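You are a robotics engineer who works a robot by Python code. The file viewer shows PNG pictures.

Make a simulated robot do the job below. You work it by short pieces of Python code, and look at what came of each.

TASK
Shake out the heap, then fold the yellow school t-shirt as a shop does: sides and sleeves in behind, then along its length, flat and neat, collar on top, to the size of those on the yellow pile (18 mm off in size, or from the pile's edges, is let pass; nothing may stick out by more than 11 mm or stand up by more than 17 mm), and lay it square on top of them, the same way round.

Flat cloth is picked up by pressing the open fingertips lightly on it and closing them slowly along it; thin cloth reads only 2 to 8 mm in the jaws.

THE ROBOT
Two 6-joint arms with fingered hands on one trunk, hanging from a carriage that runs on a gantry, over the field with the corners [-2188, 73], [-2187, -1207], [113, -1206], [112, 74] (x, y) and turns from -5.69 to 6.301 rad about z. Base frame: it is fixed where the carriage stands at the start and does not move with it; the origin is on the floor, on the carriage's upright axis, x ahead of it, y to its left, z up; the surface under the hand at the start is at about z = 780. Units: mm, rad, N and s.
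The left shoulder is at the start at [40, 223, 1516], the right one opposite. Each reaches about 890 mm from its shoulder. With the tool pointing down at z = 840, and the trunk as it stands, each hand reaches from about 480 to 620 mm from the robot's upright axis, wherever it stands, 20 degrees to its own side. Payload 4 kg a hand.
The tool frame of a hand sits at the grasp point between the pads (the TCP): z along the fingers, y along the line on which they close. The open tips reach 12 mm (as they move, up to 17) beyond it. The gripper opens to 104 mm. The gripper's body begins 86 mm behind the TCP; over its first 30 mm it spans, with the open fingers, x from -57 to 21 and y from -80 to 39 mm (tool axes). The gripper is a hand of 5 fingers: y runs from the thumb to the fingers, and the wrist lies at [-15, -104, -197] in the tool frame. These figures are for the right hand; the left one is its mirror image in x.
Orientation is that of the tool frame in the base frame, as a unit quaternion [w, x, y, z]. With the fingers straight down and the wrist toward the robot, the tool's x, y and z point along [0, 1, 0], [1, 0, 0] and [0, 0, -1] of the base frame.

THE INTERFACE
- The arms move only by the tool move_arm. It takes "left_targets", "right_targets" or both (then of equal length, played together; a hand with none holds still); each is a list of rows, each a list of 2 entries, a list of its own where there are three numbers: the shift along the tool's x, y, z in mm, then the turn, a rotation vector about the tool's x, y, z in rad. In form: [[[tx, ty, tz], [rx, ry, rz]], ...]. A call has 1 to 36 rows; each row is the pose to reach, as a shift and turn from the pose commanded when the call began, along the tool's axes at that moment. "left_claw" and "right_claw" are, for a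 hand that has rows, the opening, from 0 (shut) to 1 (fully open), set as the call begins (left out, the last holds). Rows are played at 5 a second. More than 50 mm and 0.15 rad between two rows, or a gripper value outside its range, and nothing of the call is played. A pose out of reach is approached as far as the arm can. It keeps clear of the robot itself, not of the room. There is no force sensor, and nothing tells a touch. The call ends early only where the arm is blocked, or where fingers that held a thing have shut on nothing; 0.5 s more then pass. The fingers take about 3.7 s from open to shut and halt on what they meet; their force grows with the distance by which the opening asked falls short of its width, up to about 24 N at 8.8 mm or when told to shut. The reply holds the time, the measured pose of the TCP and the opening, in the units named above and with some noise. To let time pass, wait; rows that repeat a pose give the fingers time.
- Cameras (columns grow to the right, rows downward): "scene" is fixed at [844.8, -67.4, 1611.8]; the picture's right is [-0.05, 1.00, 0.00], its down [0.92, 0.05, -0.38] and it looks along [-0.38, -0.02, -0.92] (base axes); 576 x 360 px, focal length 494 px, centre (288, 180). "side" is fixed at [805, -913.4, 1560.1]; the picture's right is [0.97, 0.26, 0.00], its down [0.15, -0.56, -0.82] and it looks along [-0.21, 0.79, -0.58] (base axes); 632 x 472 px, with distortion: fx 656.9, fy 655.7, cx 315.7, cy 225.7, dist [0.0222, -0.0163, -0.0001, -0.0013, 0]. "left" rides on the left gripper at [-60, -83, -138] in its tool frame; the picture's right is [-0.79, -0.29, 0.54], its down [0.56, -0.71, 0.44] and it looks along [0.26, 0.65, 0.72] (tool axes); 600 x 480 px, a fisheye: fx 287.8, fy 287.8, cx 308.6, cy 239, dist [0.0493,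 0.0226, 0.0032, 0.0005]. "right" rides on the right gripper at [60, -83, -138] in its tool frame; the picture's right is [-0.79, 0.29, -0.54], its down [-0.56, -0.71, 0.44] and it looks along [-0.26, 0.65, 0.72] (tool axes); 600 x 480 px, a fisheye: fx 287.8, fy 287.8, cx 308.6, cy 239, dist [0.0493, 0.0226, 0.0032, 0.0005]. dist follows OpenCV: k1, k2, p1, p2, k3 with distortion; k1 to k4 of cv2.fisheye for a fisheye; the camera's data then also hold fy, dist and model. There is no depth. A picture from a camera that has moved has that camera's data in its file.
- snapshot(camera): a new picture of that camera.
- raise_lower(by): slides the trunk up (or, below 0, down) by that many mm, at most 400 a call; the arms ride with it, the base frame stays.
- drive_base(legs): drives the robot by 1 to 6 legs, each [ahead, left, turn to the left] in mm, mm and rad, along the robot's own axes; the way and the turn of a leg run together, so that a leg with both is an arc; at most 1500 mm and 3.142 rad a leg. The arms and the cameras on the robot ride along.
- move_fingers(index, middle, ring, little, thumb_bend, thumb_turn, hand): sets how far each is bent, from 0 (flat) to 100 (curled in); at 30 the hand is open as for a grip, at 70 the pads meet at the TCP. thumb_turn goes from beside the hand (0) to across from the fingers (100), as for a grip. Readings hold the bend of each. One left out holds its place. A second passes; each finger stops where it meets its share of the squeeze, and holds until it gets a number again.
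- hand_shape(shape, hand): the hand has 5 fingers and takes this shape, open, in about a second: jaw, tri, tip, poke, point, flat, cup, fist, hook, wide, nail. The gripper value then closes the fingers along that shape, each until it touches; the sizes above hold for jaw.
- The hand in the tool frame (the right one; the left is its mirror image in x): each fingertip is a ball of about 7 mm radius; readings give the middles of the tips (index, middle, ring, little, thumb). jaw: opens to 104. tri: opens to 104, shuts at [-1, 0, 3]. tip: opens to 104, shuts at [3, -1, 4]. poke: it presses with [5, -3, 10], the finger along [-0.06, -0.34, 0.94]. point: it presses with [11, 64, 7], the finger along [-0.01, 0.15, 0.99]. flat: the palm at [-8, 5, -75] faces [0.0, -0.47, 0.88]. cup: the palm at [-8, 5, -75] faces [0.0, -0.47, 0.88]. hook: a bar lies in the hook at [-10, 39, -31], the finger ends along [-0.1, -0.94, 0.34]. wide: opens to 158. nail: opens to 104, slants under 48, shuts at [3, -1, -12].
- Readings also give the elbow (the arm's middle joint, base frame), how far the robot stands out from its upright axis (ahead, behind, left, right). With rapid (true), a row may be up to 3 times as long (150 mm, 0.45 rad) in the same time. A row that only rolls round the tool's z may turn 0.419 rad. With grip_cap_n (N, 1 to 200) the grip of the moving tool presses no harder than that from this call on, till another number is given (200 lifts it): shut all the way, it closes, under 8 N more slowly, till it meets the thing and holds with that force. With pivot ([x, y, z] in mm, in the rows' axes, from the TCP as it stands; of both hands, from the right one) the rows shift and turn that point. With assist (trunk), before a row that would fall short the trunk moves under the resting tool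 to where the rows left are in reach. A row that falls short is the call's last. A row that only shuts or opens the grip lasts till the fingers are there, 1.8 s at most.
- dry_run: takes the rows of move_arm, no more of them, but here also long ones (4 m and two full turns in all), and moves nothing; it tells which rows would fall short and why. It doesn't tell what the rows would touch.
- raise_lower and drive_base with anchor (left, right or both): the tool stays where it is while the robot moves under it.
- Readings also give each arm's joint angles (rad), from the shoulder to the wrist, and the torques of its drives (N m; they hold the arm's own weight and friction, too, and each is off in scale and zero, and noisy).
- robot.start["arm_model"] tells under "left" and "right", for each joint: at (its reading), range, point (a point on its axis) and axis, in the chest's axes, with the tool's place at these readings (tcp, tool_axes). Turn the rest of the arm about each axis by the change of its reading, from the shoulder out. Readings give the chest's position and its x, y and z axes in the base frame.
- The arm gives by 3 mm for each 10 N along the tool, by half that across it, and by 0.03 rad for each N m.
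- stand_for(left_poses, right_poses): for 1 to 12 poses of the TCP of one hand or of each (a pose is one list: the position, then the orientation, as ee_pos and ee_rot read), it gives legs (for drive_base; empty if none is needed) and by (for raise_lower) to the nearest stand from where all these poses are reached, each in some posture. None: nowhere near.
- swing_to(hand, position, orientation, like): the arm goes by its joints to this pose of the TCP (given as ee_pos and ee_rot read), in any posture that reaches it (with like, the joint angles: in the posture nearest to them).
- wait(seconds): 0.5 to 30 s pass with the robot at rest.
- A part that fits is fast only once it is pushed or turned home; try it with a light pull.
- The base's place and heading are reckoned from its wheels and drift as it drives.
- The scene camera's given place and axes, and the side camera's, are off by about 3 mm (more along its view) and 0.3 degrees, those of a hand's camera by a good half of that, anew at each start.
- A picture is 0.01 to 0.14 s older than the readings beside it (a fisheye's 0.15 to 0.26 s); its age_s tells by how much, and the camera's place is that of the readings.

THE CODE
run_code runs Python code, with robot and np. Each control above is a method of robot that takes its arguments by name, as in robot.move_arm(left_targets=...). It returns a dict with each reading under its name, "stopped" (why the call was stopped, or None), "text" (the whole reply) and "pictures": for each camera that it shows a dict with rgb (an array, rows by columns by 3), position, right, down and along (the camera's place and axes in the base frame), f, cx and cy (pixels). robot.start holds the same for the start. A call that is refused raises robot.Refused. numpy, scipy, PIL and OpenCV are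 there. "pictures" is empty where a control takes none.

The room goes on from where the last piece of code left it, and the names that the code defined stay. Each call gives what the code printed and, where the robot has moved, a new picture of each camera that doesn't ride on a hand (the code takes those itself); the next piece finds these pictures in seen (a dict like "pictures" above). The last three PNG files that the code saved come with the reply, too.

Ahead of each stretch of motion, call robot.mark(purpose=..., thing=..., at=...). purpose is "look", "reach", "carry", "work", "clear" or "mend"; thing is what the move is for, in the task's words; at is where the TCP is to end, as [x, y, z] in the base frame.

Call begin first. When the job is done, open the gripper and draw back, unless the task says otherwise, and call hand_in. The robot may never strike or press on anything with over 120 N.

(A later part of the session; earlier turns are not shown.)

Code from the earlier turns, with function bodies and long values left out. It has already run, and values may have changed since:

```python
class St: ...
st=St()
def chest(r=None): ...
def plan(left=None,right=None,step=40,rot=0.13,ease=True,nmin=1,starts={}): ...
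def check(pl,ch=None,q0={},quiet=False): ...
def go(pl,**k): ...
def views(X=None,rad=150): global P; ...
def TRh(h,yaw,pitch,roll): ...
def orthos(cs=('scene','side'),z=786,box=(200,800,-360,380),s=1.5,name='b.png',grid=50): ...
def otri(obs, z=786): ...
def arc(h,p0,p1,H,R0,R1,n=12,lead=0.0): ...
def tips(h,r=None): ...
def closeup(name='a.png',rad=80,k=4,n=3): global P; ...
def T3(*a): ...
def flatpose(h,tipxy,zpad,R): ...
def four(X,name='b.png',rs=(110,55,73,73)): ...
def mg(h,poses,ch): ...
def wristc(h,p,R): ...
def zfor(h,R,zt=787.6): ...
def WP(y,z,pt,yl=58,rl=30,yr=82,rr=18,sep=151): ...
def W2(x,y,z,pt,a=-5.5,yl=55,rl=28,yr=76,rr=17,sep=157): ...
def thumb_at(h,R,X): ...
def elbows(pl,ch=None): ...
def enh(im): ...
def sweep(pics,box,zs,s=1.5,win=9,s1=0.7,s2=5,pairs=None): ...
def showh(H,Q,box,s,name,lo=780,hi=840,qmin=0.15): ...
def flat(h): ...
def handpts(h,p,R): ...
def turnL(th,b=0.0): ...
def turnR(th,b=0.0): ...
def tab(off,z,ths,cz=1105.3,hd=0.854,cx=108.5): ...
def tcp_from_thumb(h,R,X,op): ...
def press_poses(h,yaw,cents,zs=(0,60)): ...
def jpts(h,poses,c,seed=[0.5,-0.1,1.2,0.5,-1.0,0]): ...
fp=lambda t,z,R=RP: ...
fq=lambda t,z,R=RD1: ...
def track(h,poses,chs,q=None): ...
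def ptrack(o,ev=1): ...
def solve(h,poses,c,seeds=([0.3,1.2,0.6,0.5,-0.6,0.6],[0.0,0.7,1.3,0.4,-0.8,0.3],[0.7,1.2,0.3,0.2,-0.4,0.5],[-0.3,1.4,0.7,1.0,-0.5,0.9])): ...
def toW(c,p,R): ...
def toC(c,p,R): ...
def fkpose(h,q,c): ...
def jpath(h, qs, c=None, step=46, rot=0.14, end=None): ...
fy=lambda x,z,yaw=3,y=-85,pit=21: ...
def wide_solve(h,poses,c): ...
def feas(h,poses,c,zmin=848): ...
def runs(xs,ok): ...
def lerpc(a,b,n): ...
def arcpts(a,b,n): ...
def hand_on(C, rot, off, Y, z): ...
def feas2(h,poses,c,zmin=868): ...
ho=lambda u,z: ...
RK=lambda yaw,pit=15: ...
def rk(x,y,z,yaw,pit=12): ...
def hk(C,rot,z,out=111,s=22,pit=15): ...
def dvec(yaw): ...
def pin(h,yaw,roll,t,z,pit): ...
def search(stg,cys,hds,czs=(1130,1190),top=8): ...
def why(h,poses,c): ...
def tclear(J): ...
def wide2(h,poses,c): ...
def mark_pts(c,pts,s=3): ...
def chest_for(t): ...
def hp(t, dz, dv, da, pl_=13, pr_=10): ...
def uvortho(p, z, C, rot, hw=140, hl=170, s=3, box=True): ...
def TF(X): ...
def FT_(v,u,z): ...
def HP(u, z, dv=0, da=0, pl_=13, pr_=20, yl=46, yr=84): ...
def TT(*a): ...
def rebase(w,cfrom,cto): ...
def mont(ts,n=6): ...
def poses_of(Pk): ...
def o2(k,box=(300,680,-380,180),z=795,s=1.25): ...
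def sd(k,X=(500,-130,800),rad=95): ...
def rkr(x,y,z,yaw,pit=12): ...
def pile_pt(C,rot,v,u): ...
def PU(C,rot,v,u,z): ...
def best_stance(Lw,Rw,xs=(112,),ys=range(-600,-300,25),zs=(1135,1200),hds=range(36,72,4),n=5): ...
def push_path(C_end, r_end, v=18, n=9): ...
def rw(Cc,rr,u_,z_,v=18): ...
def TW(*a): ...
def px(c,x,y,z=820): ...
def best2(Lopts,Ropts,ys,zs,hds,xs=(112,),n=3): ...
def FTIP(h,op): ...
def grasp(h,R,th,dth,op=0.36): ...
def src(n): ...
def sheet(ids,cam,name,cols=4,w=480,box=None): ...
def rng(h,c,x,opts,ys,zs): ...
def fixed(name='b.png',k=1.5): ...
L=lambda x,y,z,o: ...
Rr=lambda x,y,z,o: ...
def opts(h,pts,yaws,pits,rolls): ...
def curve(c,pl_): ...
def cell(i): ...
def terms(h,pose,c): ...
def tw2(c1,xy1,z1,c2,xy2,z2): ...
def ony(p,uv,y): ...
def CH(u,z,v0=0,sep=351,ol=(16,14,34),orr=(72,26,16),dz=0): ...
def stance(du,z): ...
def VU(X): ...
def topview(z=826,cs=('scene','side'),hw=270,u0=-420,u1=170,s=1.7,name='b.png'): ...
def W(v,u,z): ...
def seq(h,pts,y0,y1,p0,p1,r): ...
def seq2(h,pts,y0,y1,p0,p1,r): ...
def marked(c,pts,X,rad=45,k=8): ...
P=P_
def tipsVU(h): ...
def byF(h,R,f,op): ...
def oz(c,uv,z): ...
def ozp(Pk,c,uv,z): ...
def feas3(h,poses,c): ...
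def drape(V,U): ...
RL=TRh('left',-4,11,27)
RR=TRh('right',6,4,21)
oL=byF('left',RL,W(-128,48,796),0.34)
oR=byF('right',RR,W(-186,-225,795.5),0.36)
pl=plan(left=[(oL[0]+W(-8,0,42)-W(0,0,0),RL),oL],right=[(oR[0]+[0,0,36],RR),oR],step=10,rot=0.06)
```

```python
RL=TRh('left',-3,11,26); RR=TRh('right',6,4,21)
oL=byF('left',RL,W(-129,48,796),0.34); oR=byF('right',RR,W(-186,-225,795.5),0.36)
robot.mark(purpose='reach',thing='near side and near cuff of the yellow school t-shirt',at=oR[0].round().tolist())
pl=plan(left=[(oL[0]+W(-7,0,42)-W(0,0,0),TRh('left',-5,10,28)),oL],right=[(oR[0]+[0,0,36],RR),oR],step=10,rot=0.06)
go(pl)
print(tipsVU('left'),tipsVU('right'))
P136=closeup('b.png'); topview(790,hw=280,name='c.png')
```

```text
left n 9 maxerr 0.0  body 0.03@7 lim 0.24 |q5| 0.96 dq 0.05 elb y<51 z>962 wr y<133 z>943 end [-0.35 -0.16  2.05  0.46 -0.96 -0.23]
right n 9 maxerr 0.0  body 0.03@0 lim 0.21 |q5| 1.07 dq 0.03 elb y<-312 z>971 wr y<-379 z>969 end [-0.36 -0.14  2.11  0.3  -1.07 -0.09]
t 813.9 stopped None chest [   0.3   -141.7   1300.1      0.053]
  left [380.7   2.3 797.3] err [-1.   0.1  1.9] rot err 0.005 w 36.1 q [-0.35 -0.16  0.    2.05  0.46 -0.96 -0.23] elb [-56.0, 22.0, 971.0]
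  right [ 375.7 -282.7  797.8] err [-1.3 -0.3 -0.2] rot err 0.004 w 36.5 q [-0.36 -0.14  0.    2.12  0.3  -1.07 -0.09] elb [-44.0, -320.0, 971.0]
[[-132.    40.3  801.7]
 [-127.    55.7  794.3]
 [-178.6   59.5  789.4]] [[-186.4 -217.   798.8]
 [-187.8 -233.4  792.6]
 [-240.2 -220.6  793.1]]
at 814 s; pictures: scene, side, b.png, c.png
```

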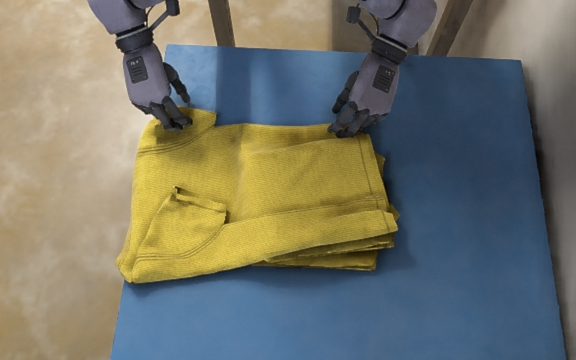

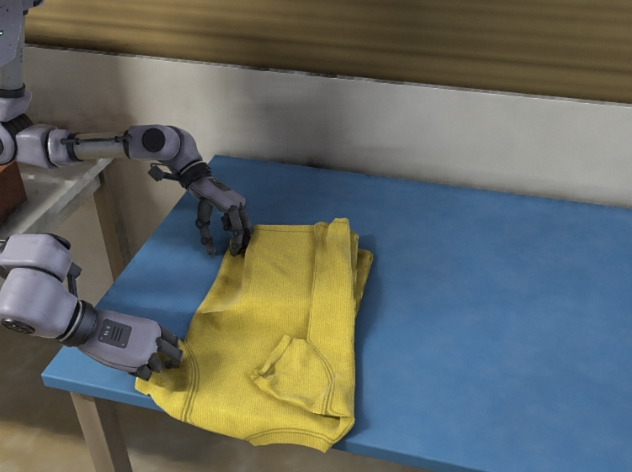

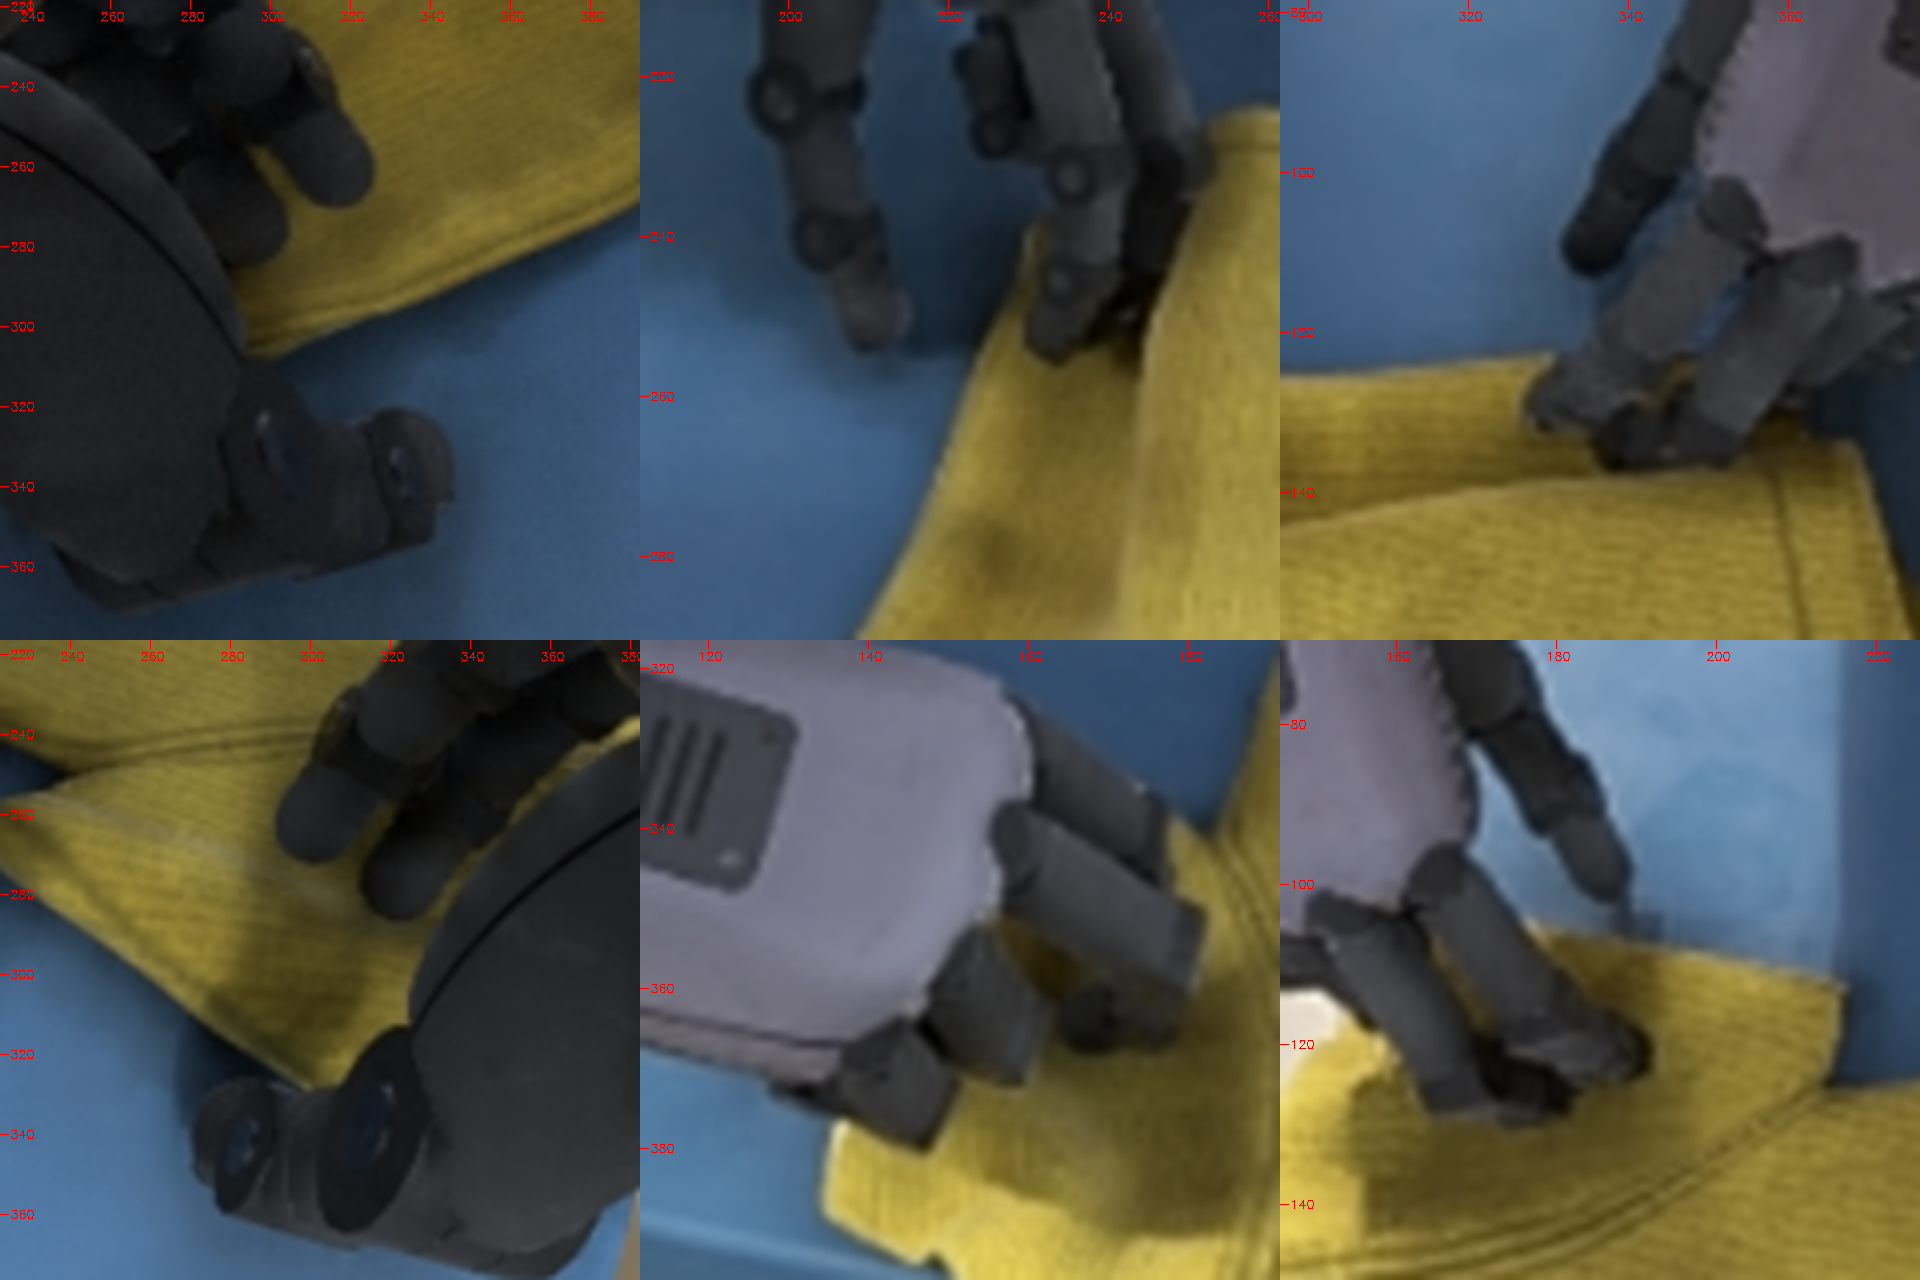

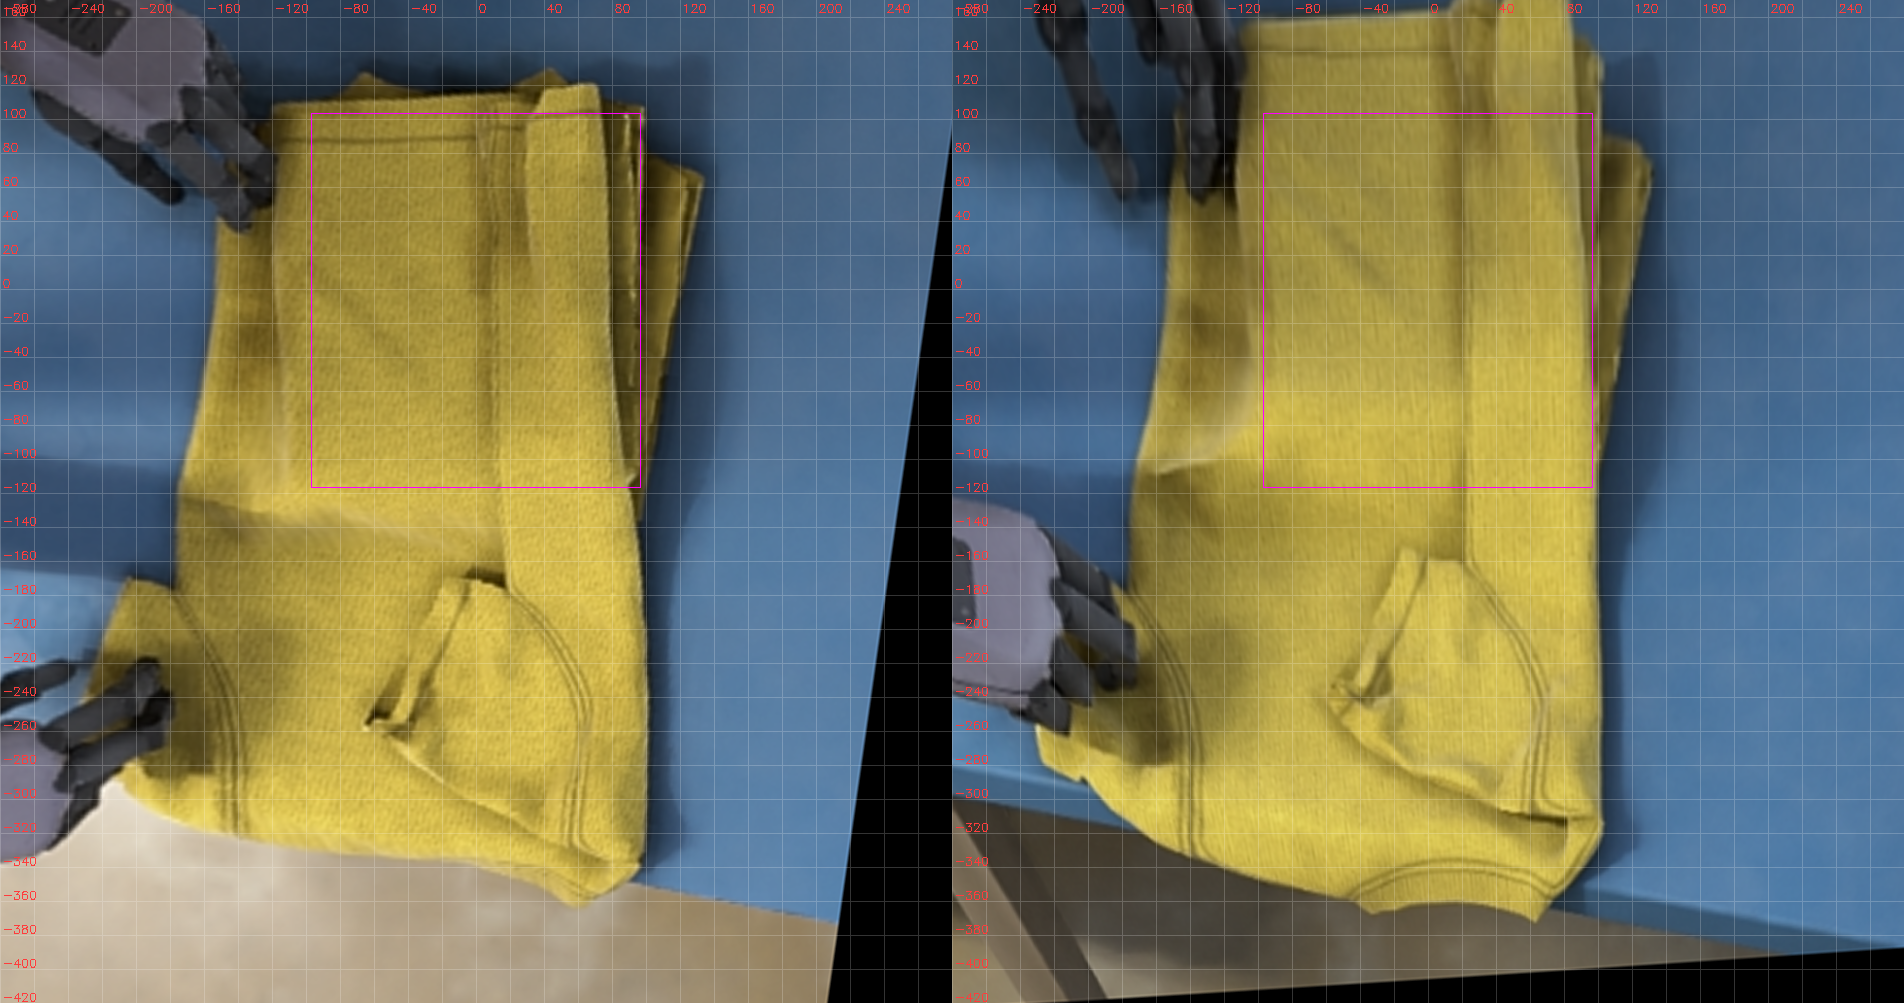

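```python
RR1=TRh('right',6,6,21); RR2=TRh('right',6,10,21); RL2=TRh('left',-3,21,25)
cL=byF('left',RL2,W(-134,48,794.5),0.0); o2=byF('right',RR1,W(-186,-225,793),0.36); cR=byF('right',RR2,W(-191,-224,793),0.0)
print([VU(t).tolist() for t in FTIP('right',0.36)@RR1.T+o2[0]],[VU(t).tolist() for t in FTIP('right',0)@RR2.T+cR[0]])
go(plan(right=[o2],nmin=1,ease=False)); print(tipsVU('right'))
go(plan(left=[cL],right=[cR],nmin=8,ease=False),lc=0.0,rc=0.0)
print(tipsVU('left'),tipsVU('right'),st.r['left_fingertips'],st.r['right_fingertips'])
l0=VU(st.cmd['left'][0]); r0=VU(st.cmd['right'][0]); print(l0,r0)
robot.mark(purpose='work',thing='fold the near side and sleeve of the yellow school t-shirt in',at=W(r0[0]-6,r0[1],826).round().tolist())
go(plan(left=[(W(l0[0]-10,l0[1]+2,812),TRh('left',-4,16,26)),(W(l0[0]-14,l0[1]+4,836),TRh('left',-6,9,27))],right=[(W(r0[0]-7,r0[1],808),TRh('right',6,8,21)),(W(r0[0]-6,r0[1],828),TRh('right',7,6,21))],step=9,rot=0.06))
P137=closeup('b.png'); topview(790,hw=280,name='c.png'); print(st.r['left_fingertips'],st.r['right_fingertips'])
```

```text
[[-185.6, -216.2, 796.2], [-186.4, -233.8, 789.8], [-237.6, -220.0, 788.9]] [[-190.8, -215.2, 796.2], [-191.2, -232.8, 789.8], [-205.4, -222.3, 791.8]]
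right n 1 maxerr 0.0  body 0.06@0 lim 0.27 |q5| 1.01 dq 0.06 elb y<-322 z>972 wr y<-380 z>962 end [-0.38 -0.13  2.1   0.32 -1.01 -0.11]
t 814.6 stopped None chest [   0.5   -141.6   1300.1      0.053]
  left [381.    2.6 797.9] err [-0.7  0.4  2.5] rot err 0.002 w 33.1 q [-0.35 -0.16  0.    2.05  0.46 -0.96 -0.23] elb [-55.0, 22.0, 971.0]
  right [ 376.2 -283.2  795.1] err [-0.7 -0.7  0.5] rot err 0.005 w 36.9 q [-0.38 -0.13  0.    2.11  0.32 -1.02 -0.11] elb [-50.0, -322.0, 973.0]
[[-186.  -217.6  797. ]
 [-187.2 -234.   790.8]
 [-238.5 -219.8  790.1]]
left n 8 maxerr 0.0  body 0.03@0 lim 0.24 |q5| 0.76 dq 0.03 elb y<28 z>971 wr y<109 z>919 end [-0.38 -0.15  2.02  0.61 -0.76 -0.41]
right n 8 maxerr 0.0  body 0.06@0 lim 0.27 |q5| 0.93 dq 0.01 elb y<-322 z>972 wr y<-379 z>954 end [-0.38 -0.13  2.08  0.36 -0.93 -0.15]
t 816.7 stopped None chest [   0.7   -141.7   1300.       0.053]
  left [393.3   0.7 796.9] err [-0.4  0.4  1. ] rot err 0.006 w 0.0 q [-0.38 -0.15  0.    2.02  0.6  -0.77 -0.41] elb [-67.0, 26.0, 973.0]
  right [ 390.3 -281.1  797. ] err [ 0.2 -0.6  1. ] rot err 0.002 w 0.0 q [-0.38 -0.13  0.    2.09  0.35 -0.94 -0.15] elb [-48.0, -324.1, 972.0]
[[-141.    44.4  797. ]
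 [-134.    56.8  790.3]
 [-146.9   51.   791.2]] [[-195.5 -217.8  796.3]
 [-196.6 -233.   790.5]
 [-208.4 -223.2  790.8]] [[-5.6, 2.4, 3.5], [10.0, 3.6, 4.7], [25.5, -7.4, -56.5], [42.5, -10.0, -62.4], [0.0, -6.4, 4.0]] [[6.2, 2.4, 3.6], [-10.0, 1.6, 3.5], [-25.9, -7.4, -58.4], [-42.4, -8.9, -64.5], [-1.1, -10.8, 4.3]]
[-141.6   50.9  795.9] [-198.7 -224.   796. ]
left n 6 maxerr 0.0  body 0.04@3 lim 0.25 |q5| 0.80 dq 0.09 elb y<27 z>967 wr y<117 z>926 end [-0.31 -0.15  2.16  0.46 -1.15 -0.17]
right n 6 maxerr 0.0  body 0.05@5 lim 0.26 |q5| 0.95 dq 0.04 elb y<-318 z>970 wr y<-379 z>957 end [-0.35 -0.14  2.19  0.3  -1.13 -0.09]
t 818.6 stopped None chest [   0.5   -141.8   1300.       0.053]
  left [378.6   1.1 835.8] err [-0.6 -0.4 -0.2] rot err 0.005 w 0.0 q [-0.32 -0.16  0.    2.16  0.46 -1.14 -0.17] elb [-46.0, 26.0, 968.0]
  right [ 383.8 -281.4  828.1] err [-0.4  0.2  0.1] rot err 0.002 w 0.0 q [-0.35 -0.14  0.    2.19  0.31 -1.13 -0.09] elb [-39.0, -318.0, 970.0]
[[-5.9, 3.3, 3.9], [9.6, -3.1, 2.4], [26.9, -4.4, -65.4], [42.9, -7.4, -69.7], [0.7, -1.8, 3.0]] [[6.2, 2.4, 3.6], [-10.0, 1.6, 3.5], [-27.3, -4.3, -66.0], [-42.3, -7.6, -69.7], [-1.1, -10.8, 4.3]]
at 819 s; pictures: scene, side, b.png, c.png
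```

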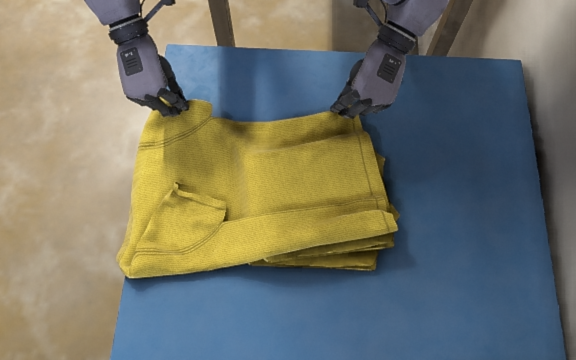

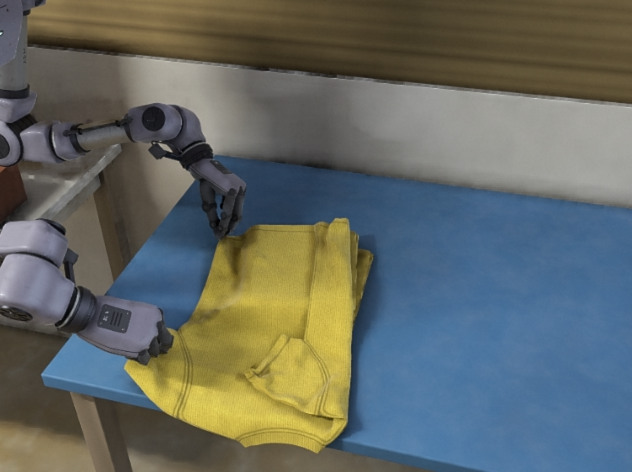

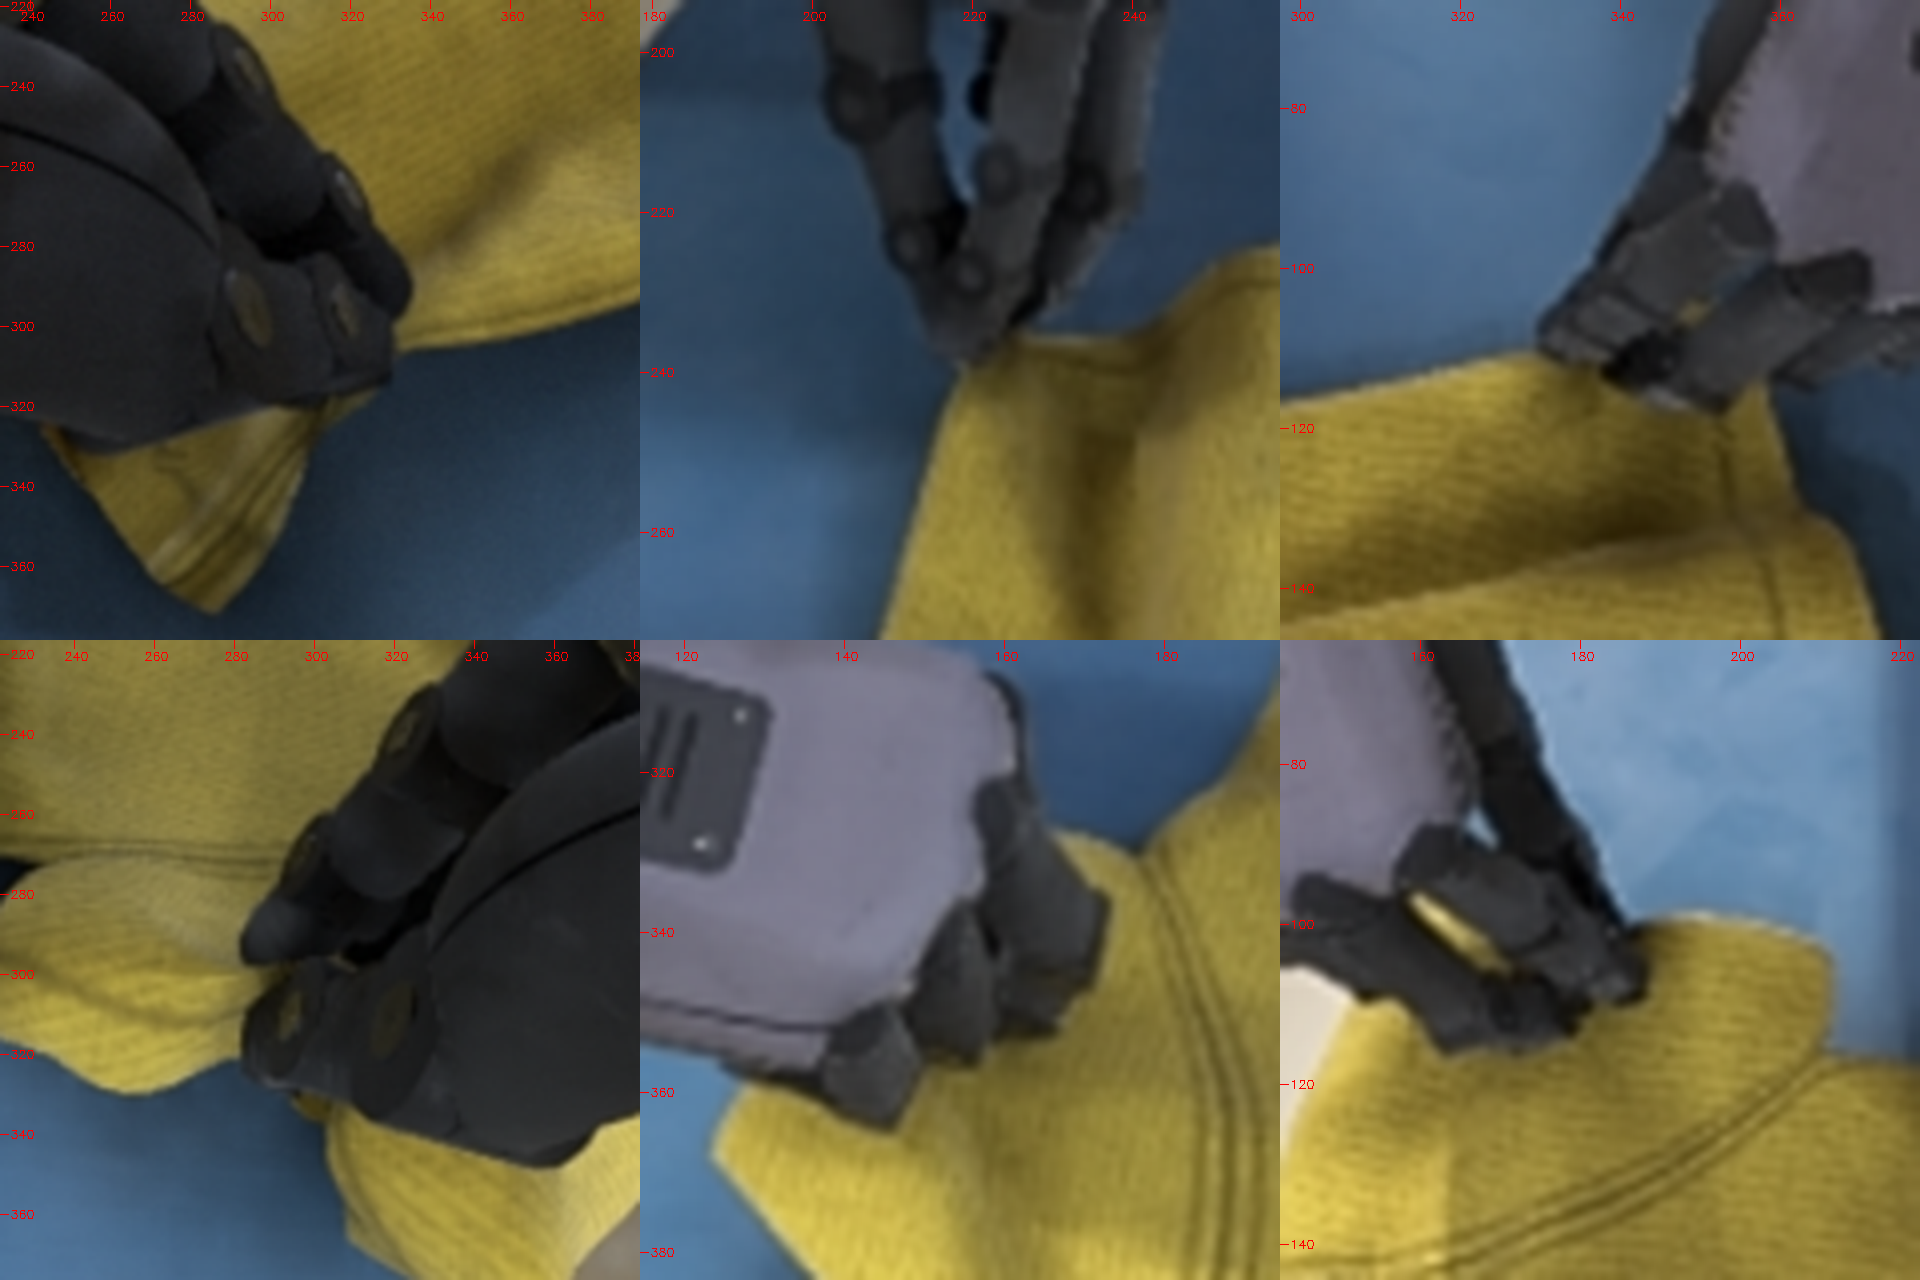

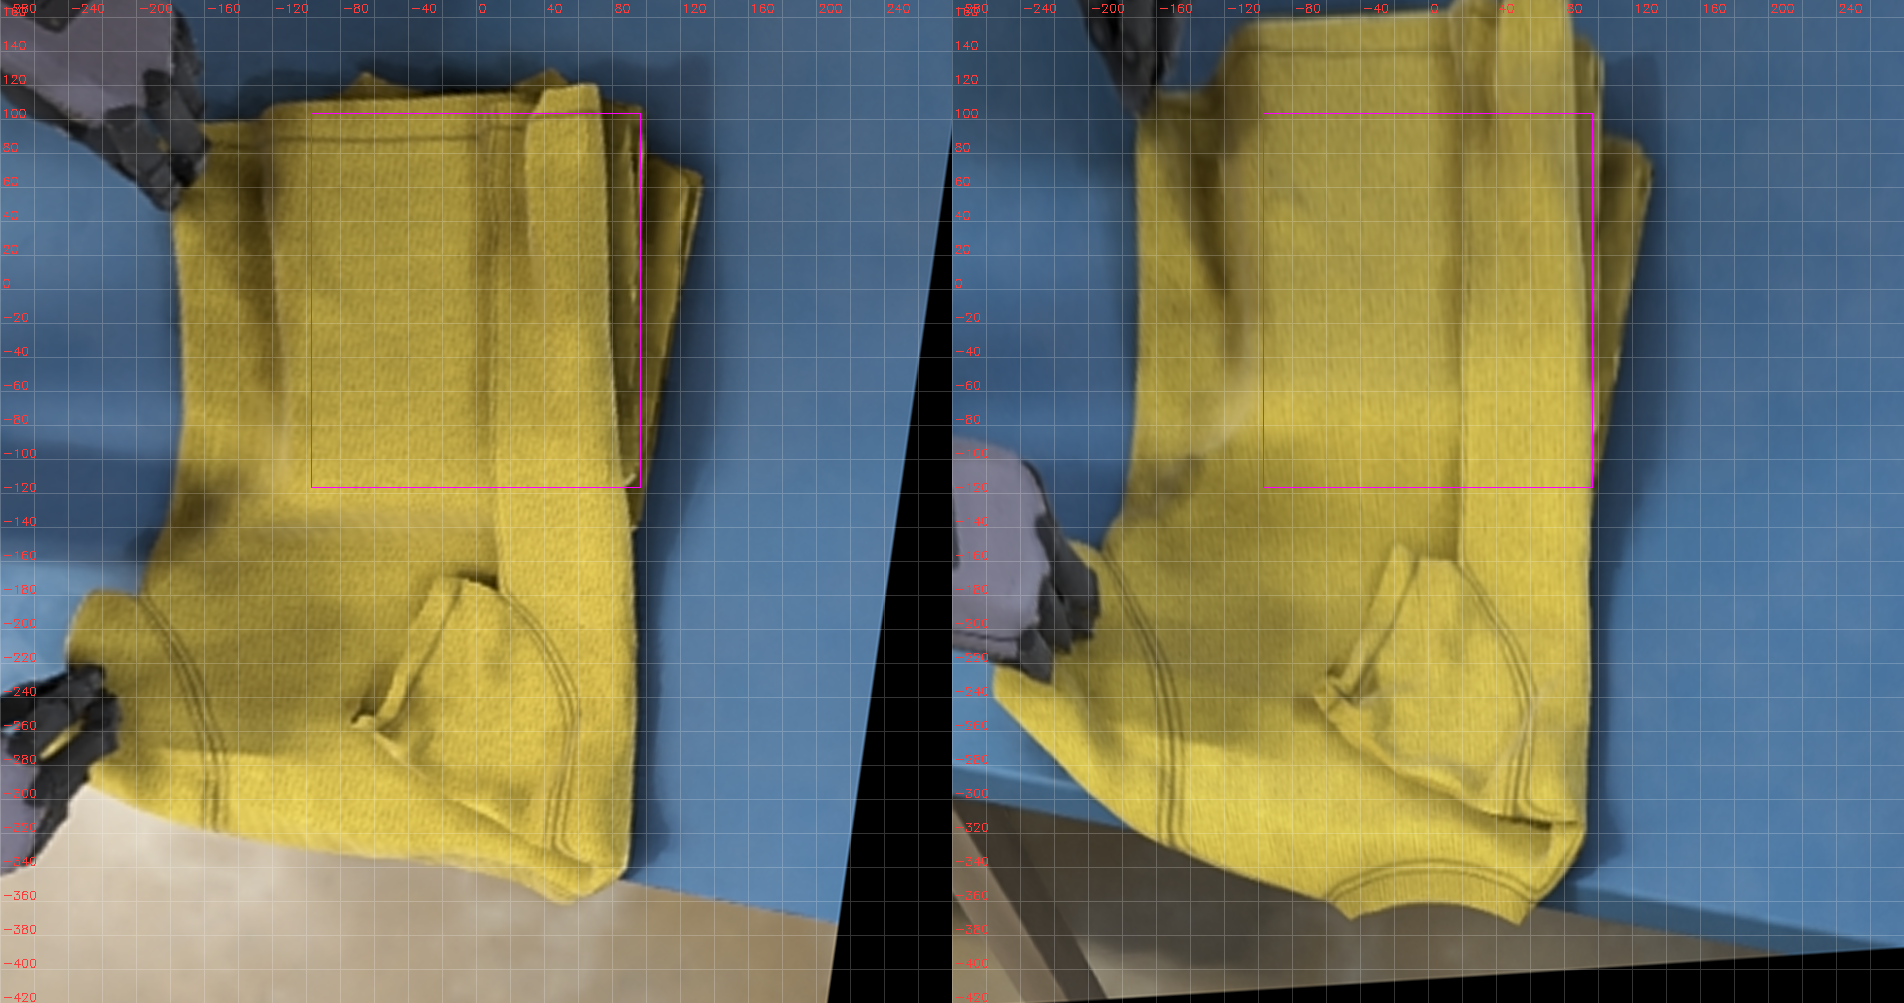

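```python
wl=[(W(-143,55,864),TRh('left',-8,2,29)),(W(-108,55,882),TRh('left',-8,-6,29)),(W(-74,54,870),TRh('left',-8,-14,29)),(W(-60,54,850),TRh('left',-8,-20,29))]
wr=[(W(-178,-225,864),TRh('right',10,1,21)),(W(-106,-226,892),TRh('right',16,-7,21)),(W(-38,-227,868),TRh('right',22,-15,21)),(W(-10,-228,826),TRh('right',27,-21,21))]
pl=plan(left=wl,right=wr,step=17,rot=0.07); ok=check(pl)
robot.mark(purpose='work',thing='fold the near side and sleeve of the yellow school t-shirt in',at=wr[-1][0].round().tolist())
if ok: go(pl)
views(); P138=P; topview(drape,hw=240,s=1.7)
```

```text
left n 16 maxerr 0.0  body 0.04@0 lim 0.25 |q5| 1.20 dq 0.09 elb y<59 z>957 wr y<133 z>995 end [ 0.25 -0.09  1.72  0.37 -1.68  0.16]
right n 16 maxerr 0.0  body 0.05@0 lim 0.26 |q5| 1.19 dq 0.13 elb y<-315 z>958 wr y<-339 z>1005 end [ 0.6  -0.11  1.13  0.3  -1.55 -0.17]
left n 16 maxerr 0.0  body 0.04@0 lim 0.25 |q5| 1.20 dq 0.09 elb y<59 z>957 wr y<133 z>995 end [ 0.25 -0.09  1.72  0.37 -1.68  0.16]
right n 16 maxerr 0.0  body 0.05@0 lim 0.26 |q5| 1.19 dq 0.13 elb y<-315 z>958 wr y<-339 z>1005 end [ 0.6  -0.11  1.13  0.3  -1.55 -0.17]
t 822.3 stopped None chest [   0.6   -141.8   1300.       0.053]
  left [472.6  18.3 850. ] err [-0.6 -0.6  0. ] rot err 0.003 w 0.0 q [ 0.25 -0.09  0.    1.72  0.37 -1.68  0.16] elb [143.0, 58.0, 975.0]
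  right [ 575.6 -248.5  826.4] err [-0.5 -0.1  0.4] rot err 0.004 w 0.0 q [ 0.59 -0.11  0.    1.14  0.29 -1.55 -0.16] elb [266.0, -315.0, 1033.0]
at 822 s; pictures: scene, side, a.png, b.png
```

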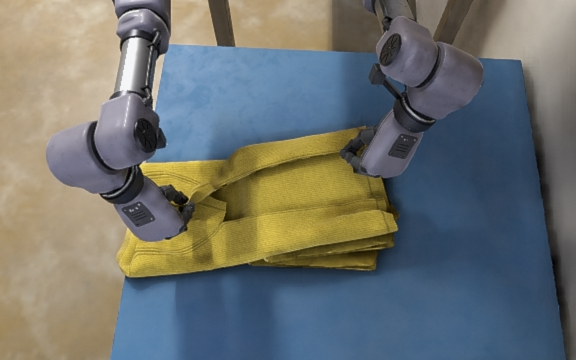

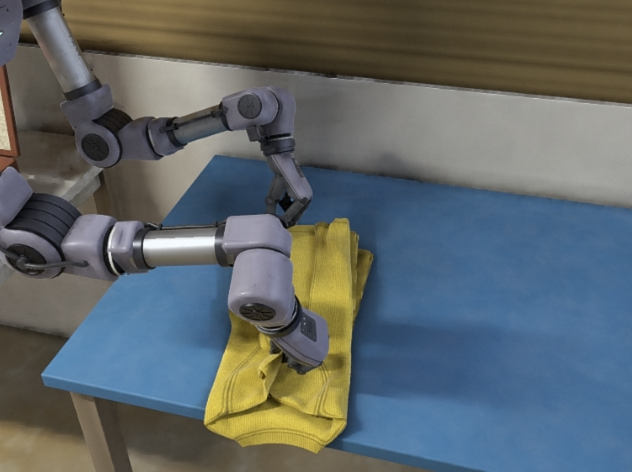

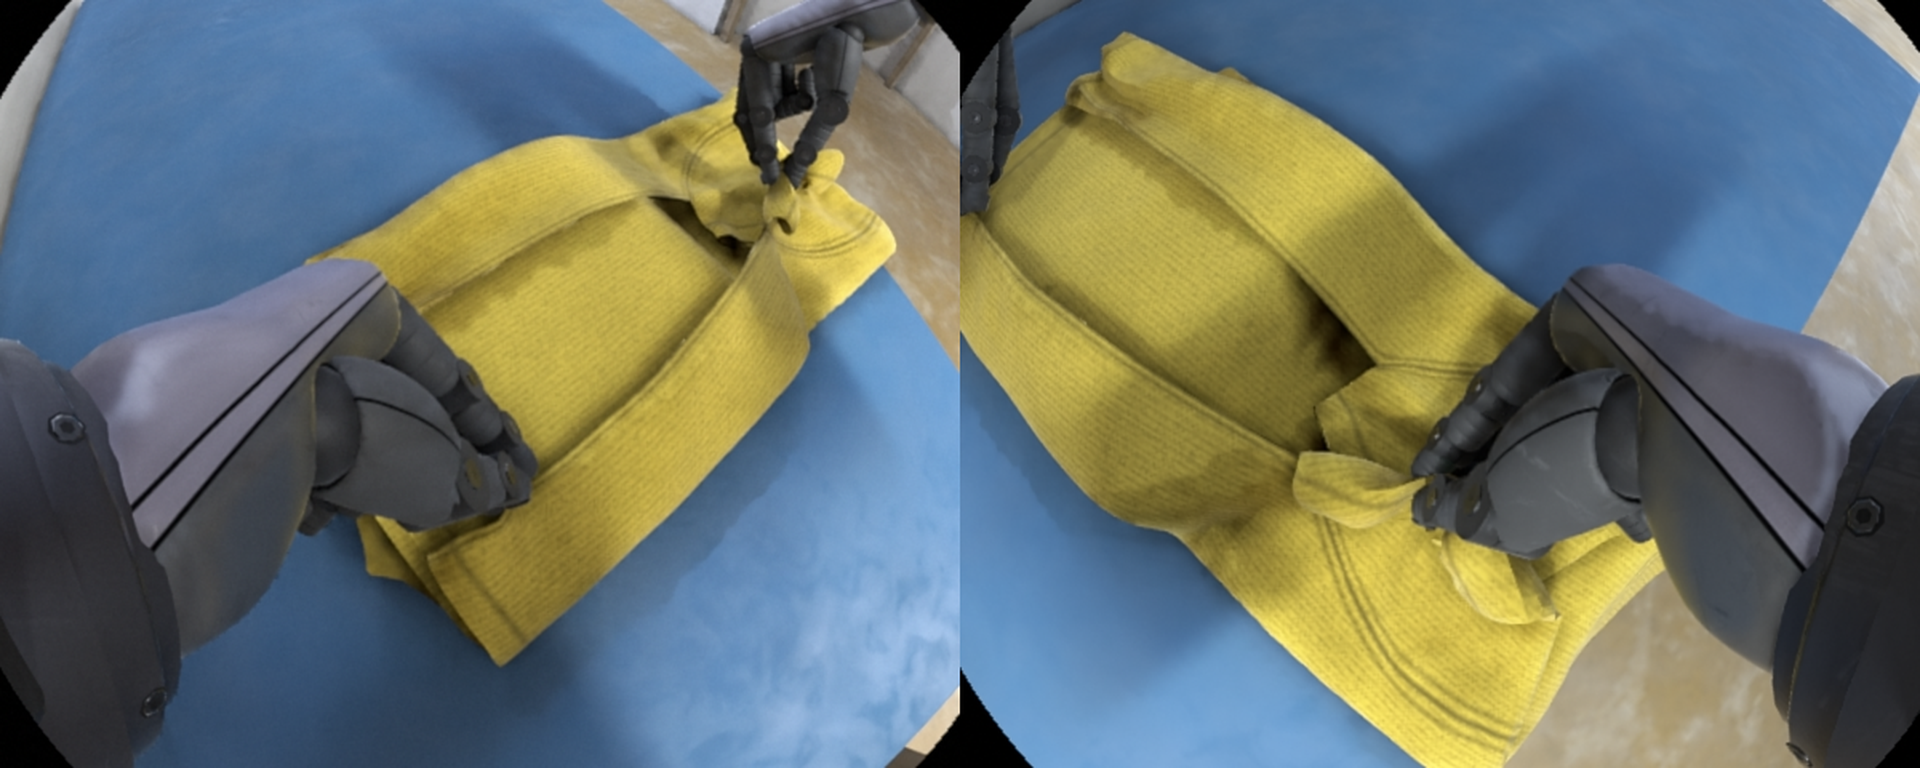

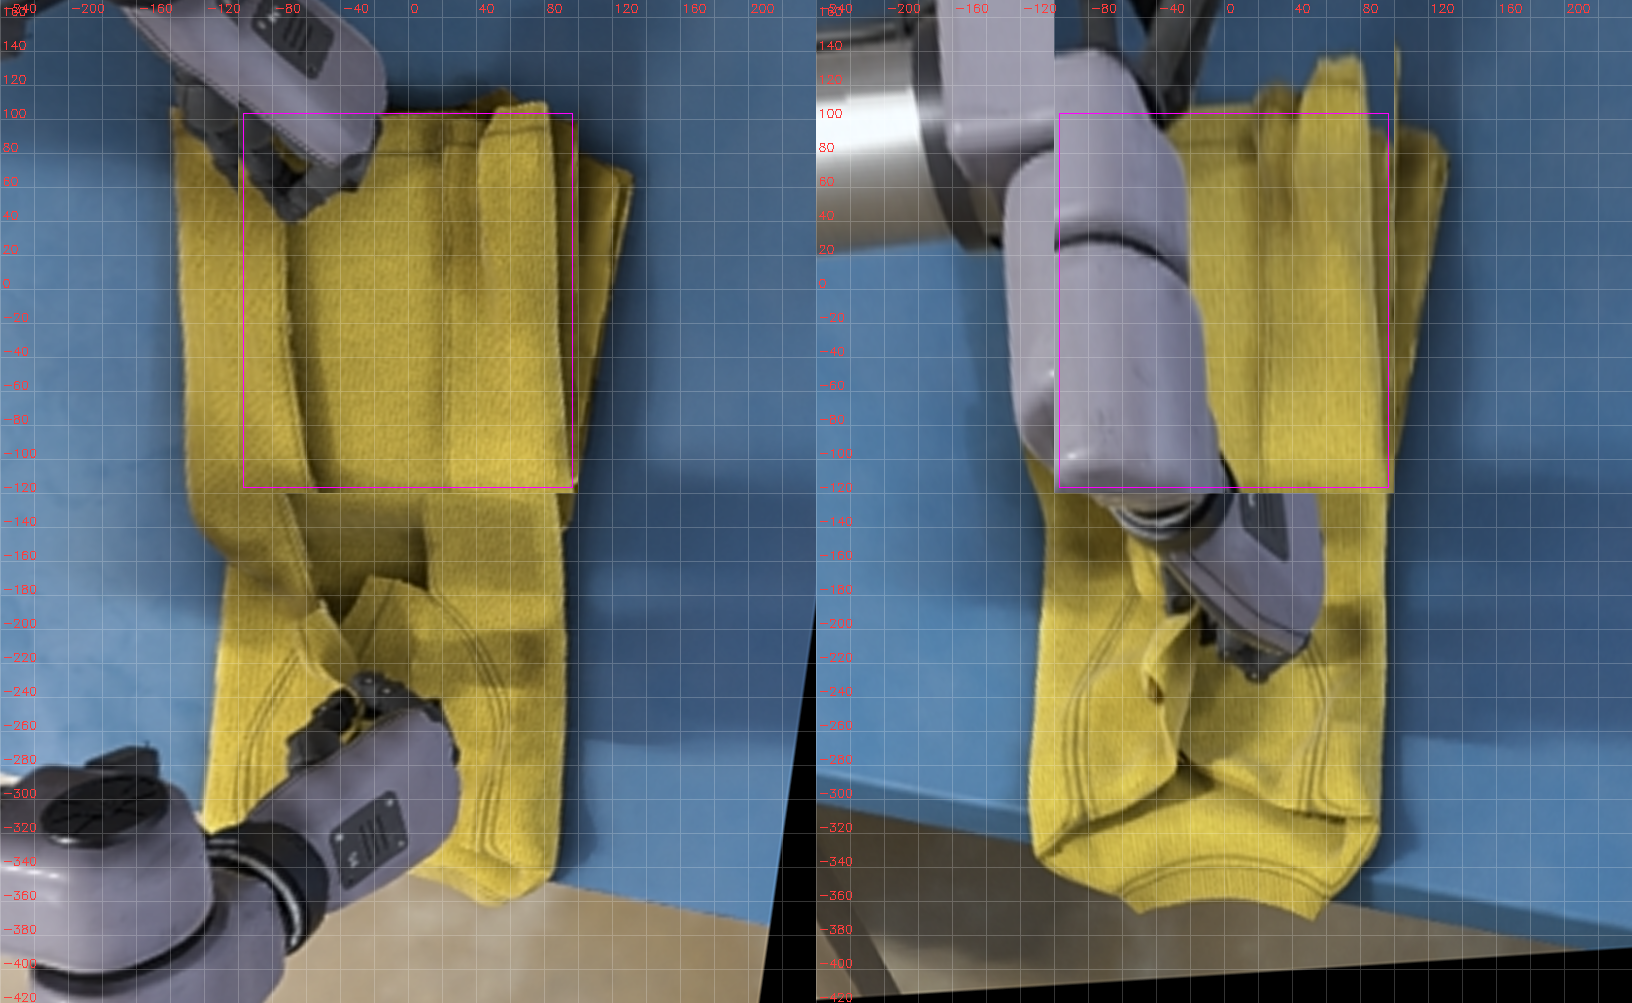

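```python
wl=[(W(-38,54,846),TRh('left',-8,-21,29))]
wr=[(W(13,-225,814),TRh('right',32,-22,21))]
pl=plan(left=wl,right=wr,step=7,rot=0.04)
go(pl)
views(); P139=P
def drape2(V,U): return np.interp(U,[-190,-125],[794,832])
topview(drape2,hw=200,s=1.7,cs=('scene','side'))
```

```text
left n 5 maxerr 0.0  body 0.11@0 lim 0.32 |q5| 1.66 dq 0.03 elb y<65 z>976 wr y<136 z>1038 end [ 0.32 -0.07  1.61  0.38 -1.66  0.16]
right n 5 maxerr 0.0  body 0.19@0 lim 0.29 |q5| 1.45 dq 0.08 elb y<-312 z>1037 wr y<-329 z>1019 end [ 0.74 -0.11  0.84  0.31 -1.45 -0.27]
t 823.9 stopped None chest [   0.4   -141.8   1300.       0.053]
  left [493.6  22.5 845.9] err [-1.2 -0.6 -0.1] rot err 0.004 w 0.0 q [ 0.32 -0.07  0.    1.61  0.39 -1.66  0.16] elb [165.0, 65.0, 983.0]
  right [ 596.9 -241.1  813.9] err [-1.2 -0.  -0.1] rot err 0.005 w 0.0 q [ 0.74 -0.11  0.    0.85  0.31 -1.45 -0.27] elb [302.0, -312.0, 1066.0]
at 824 s; pictures: scene, side, a.png, b.png
```

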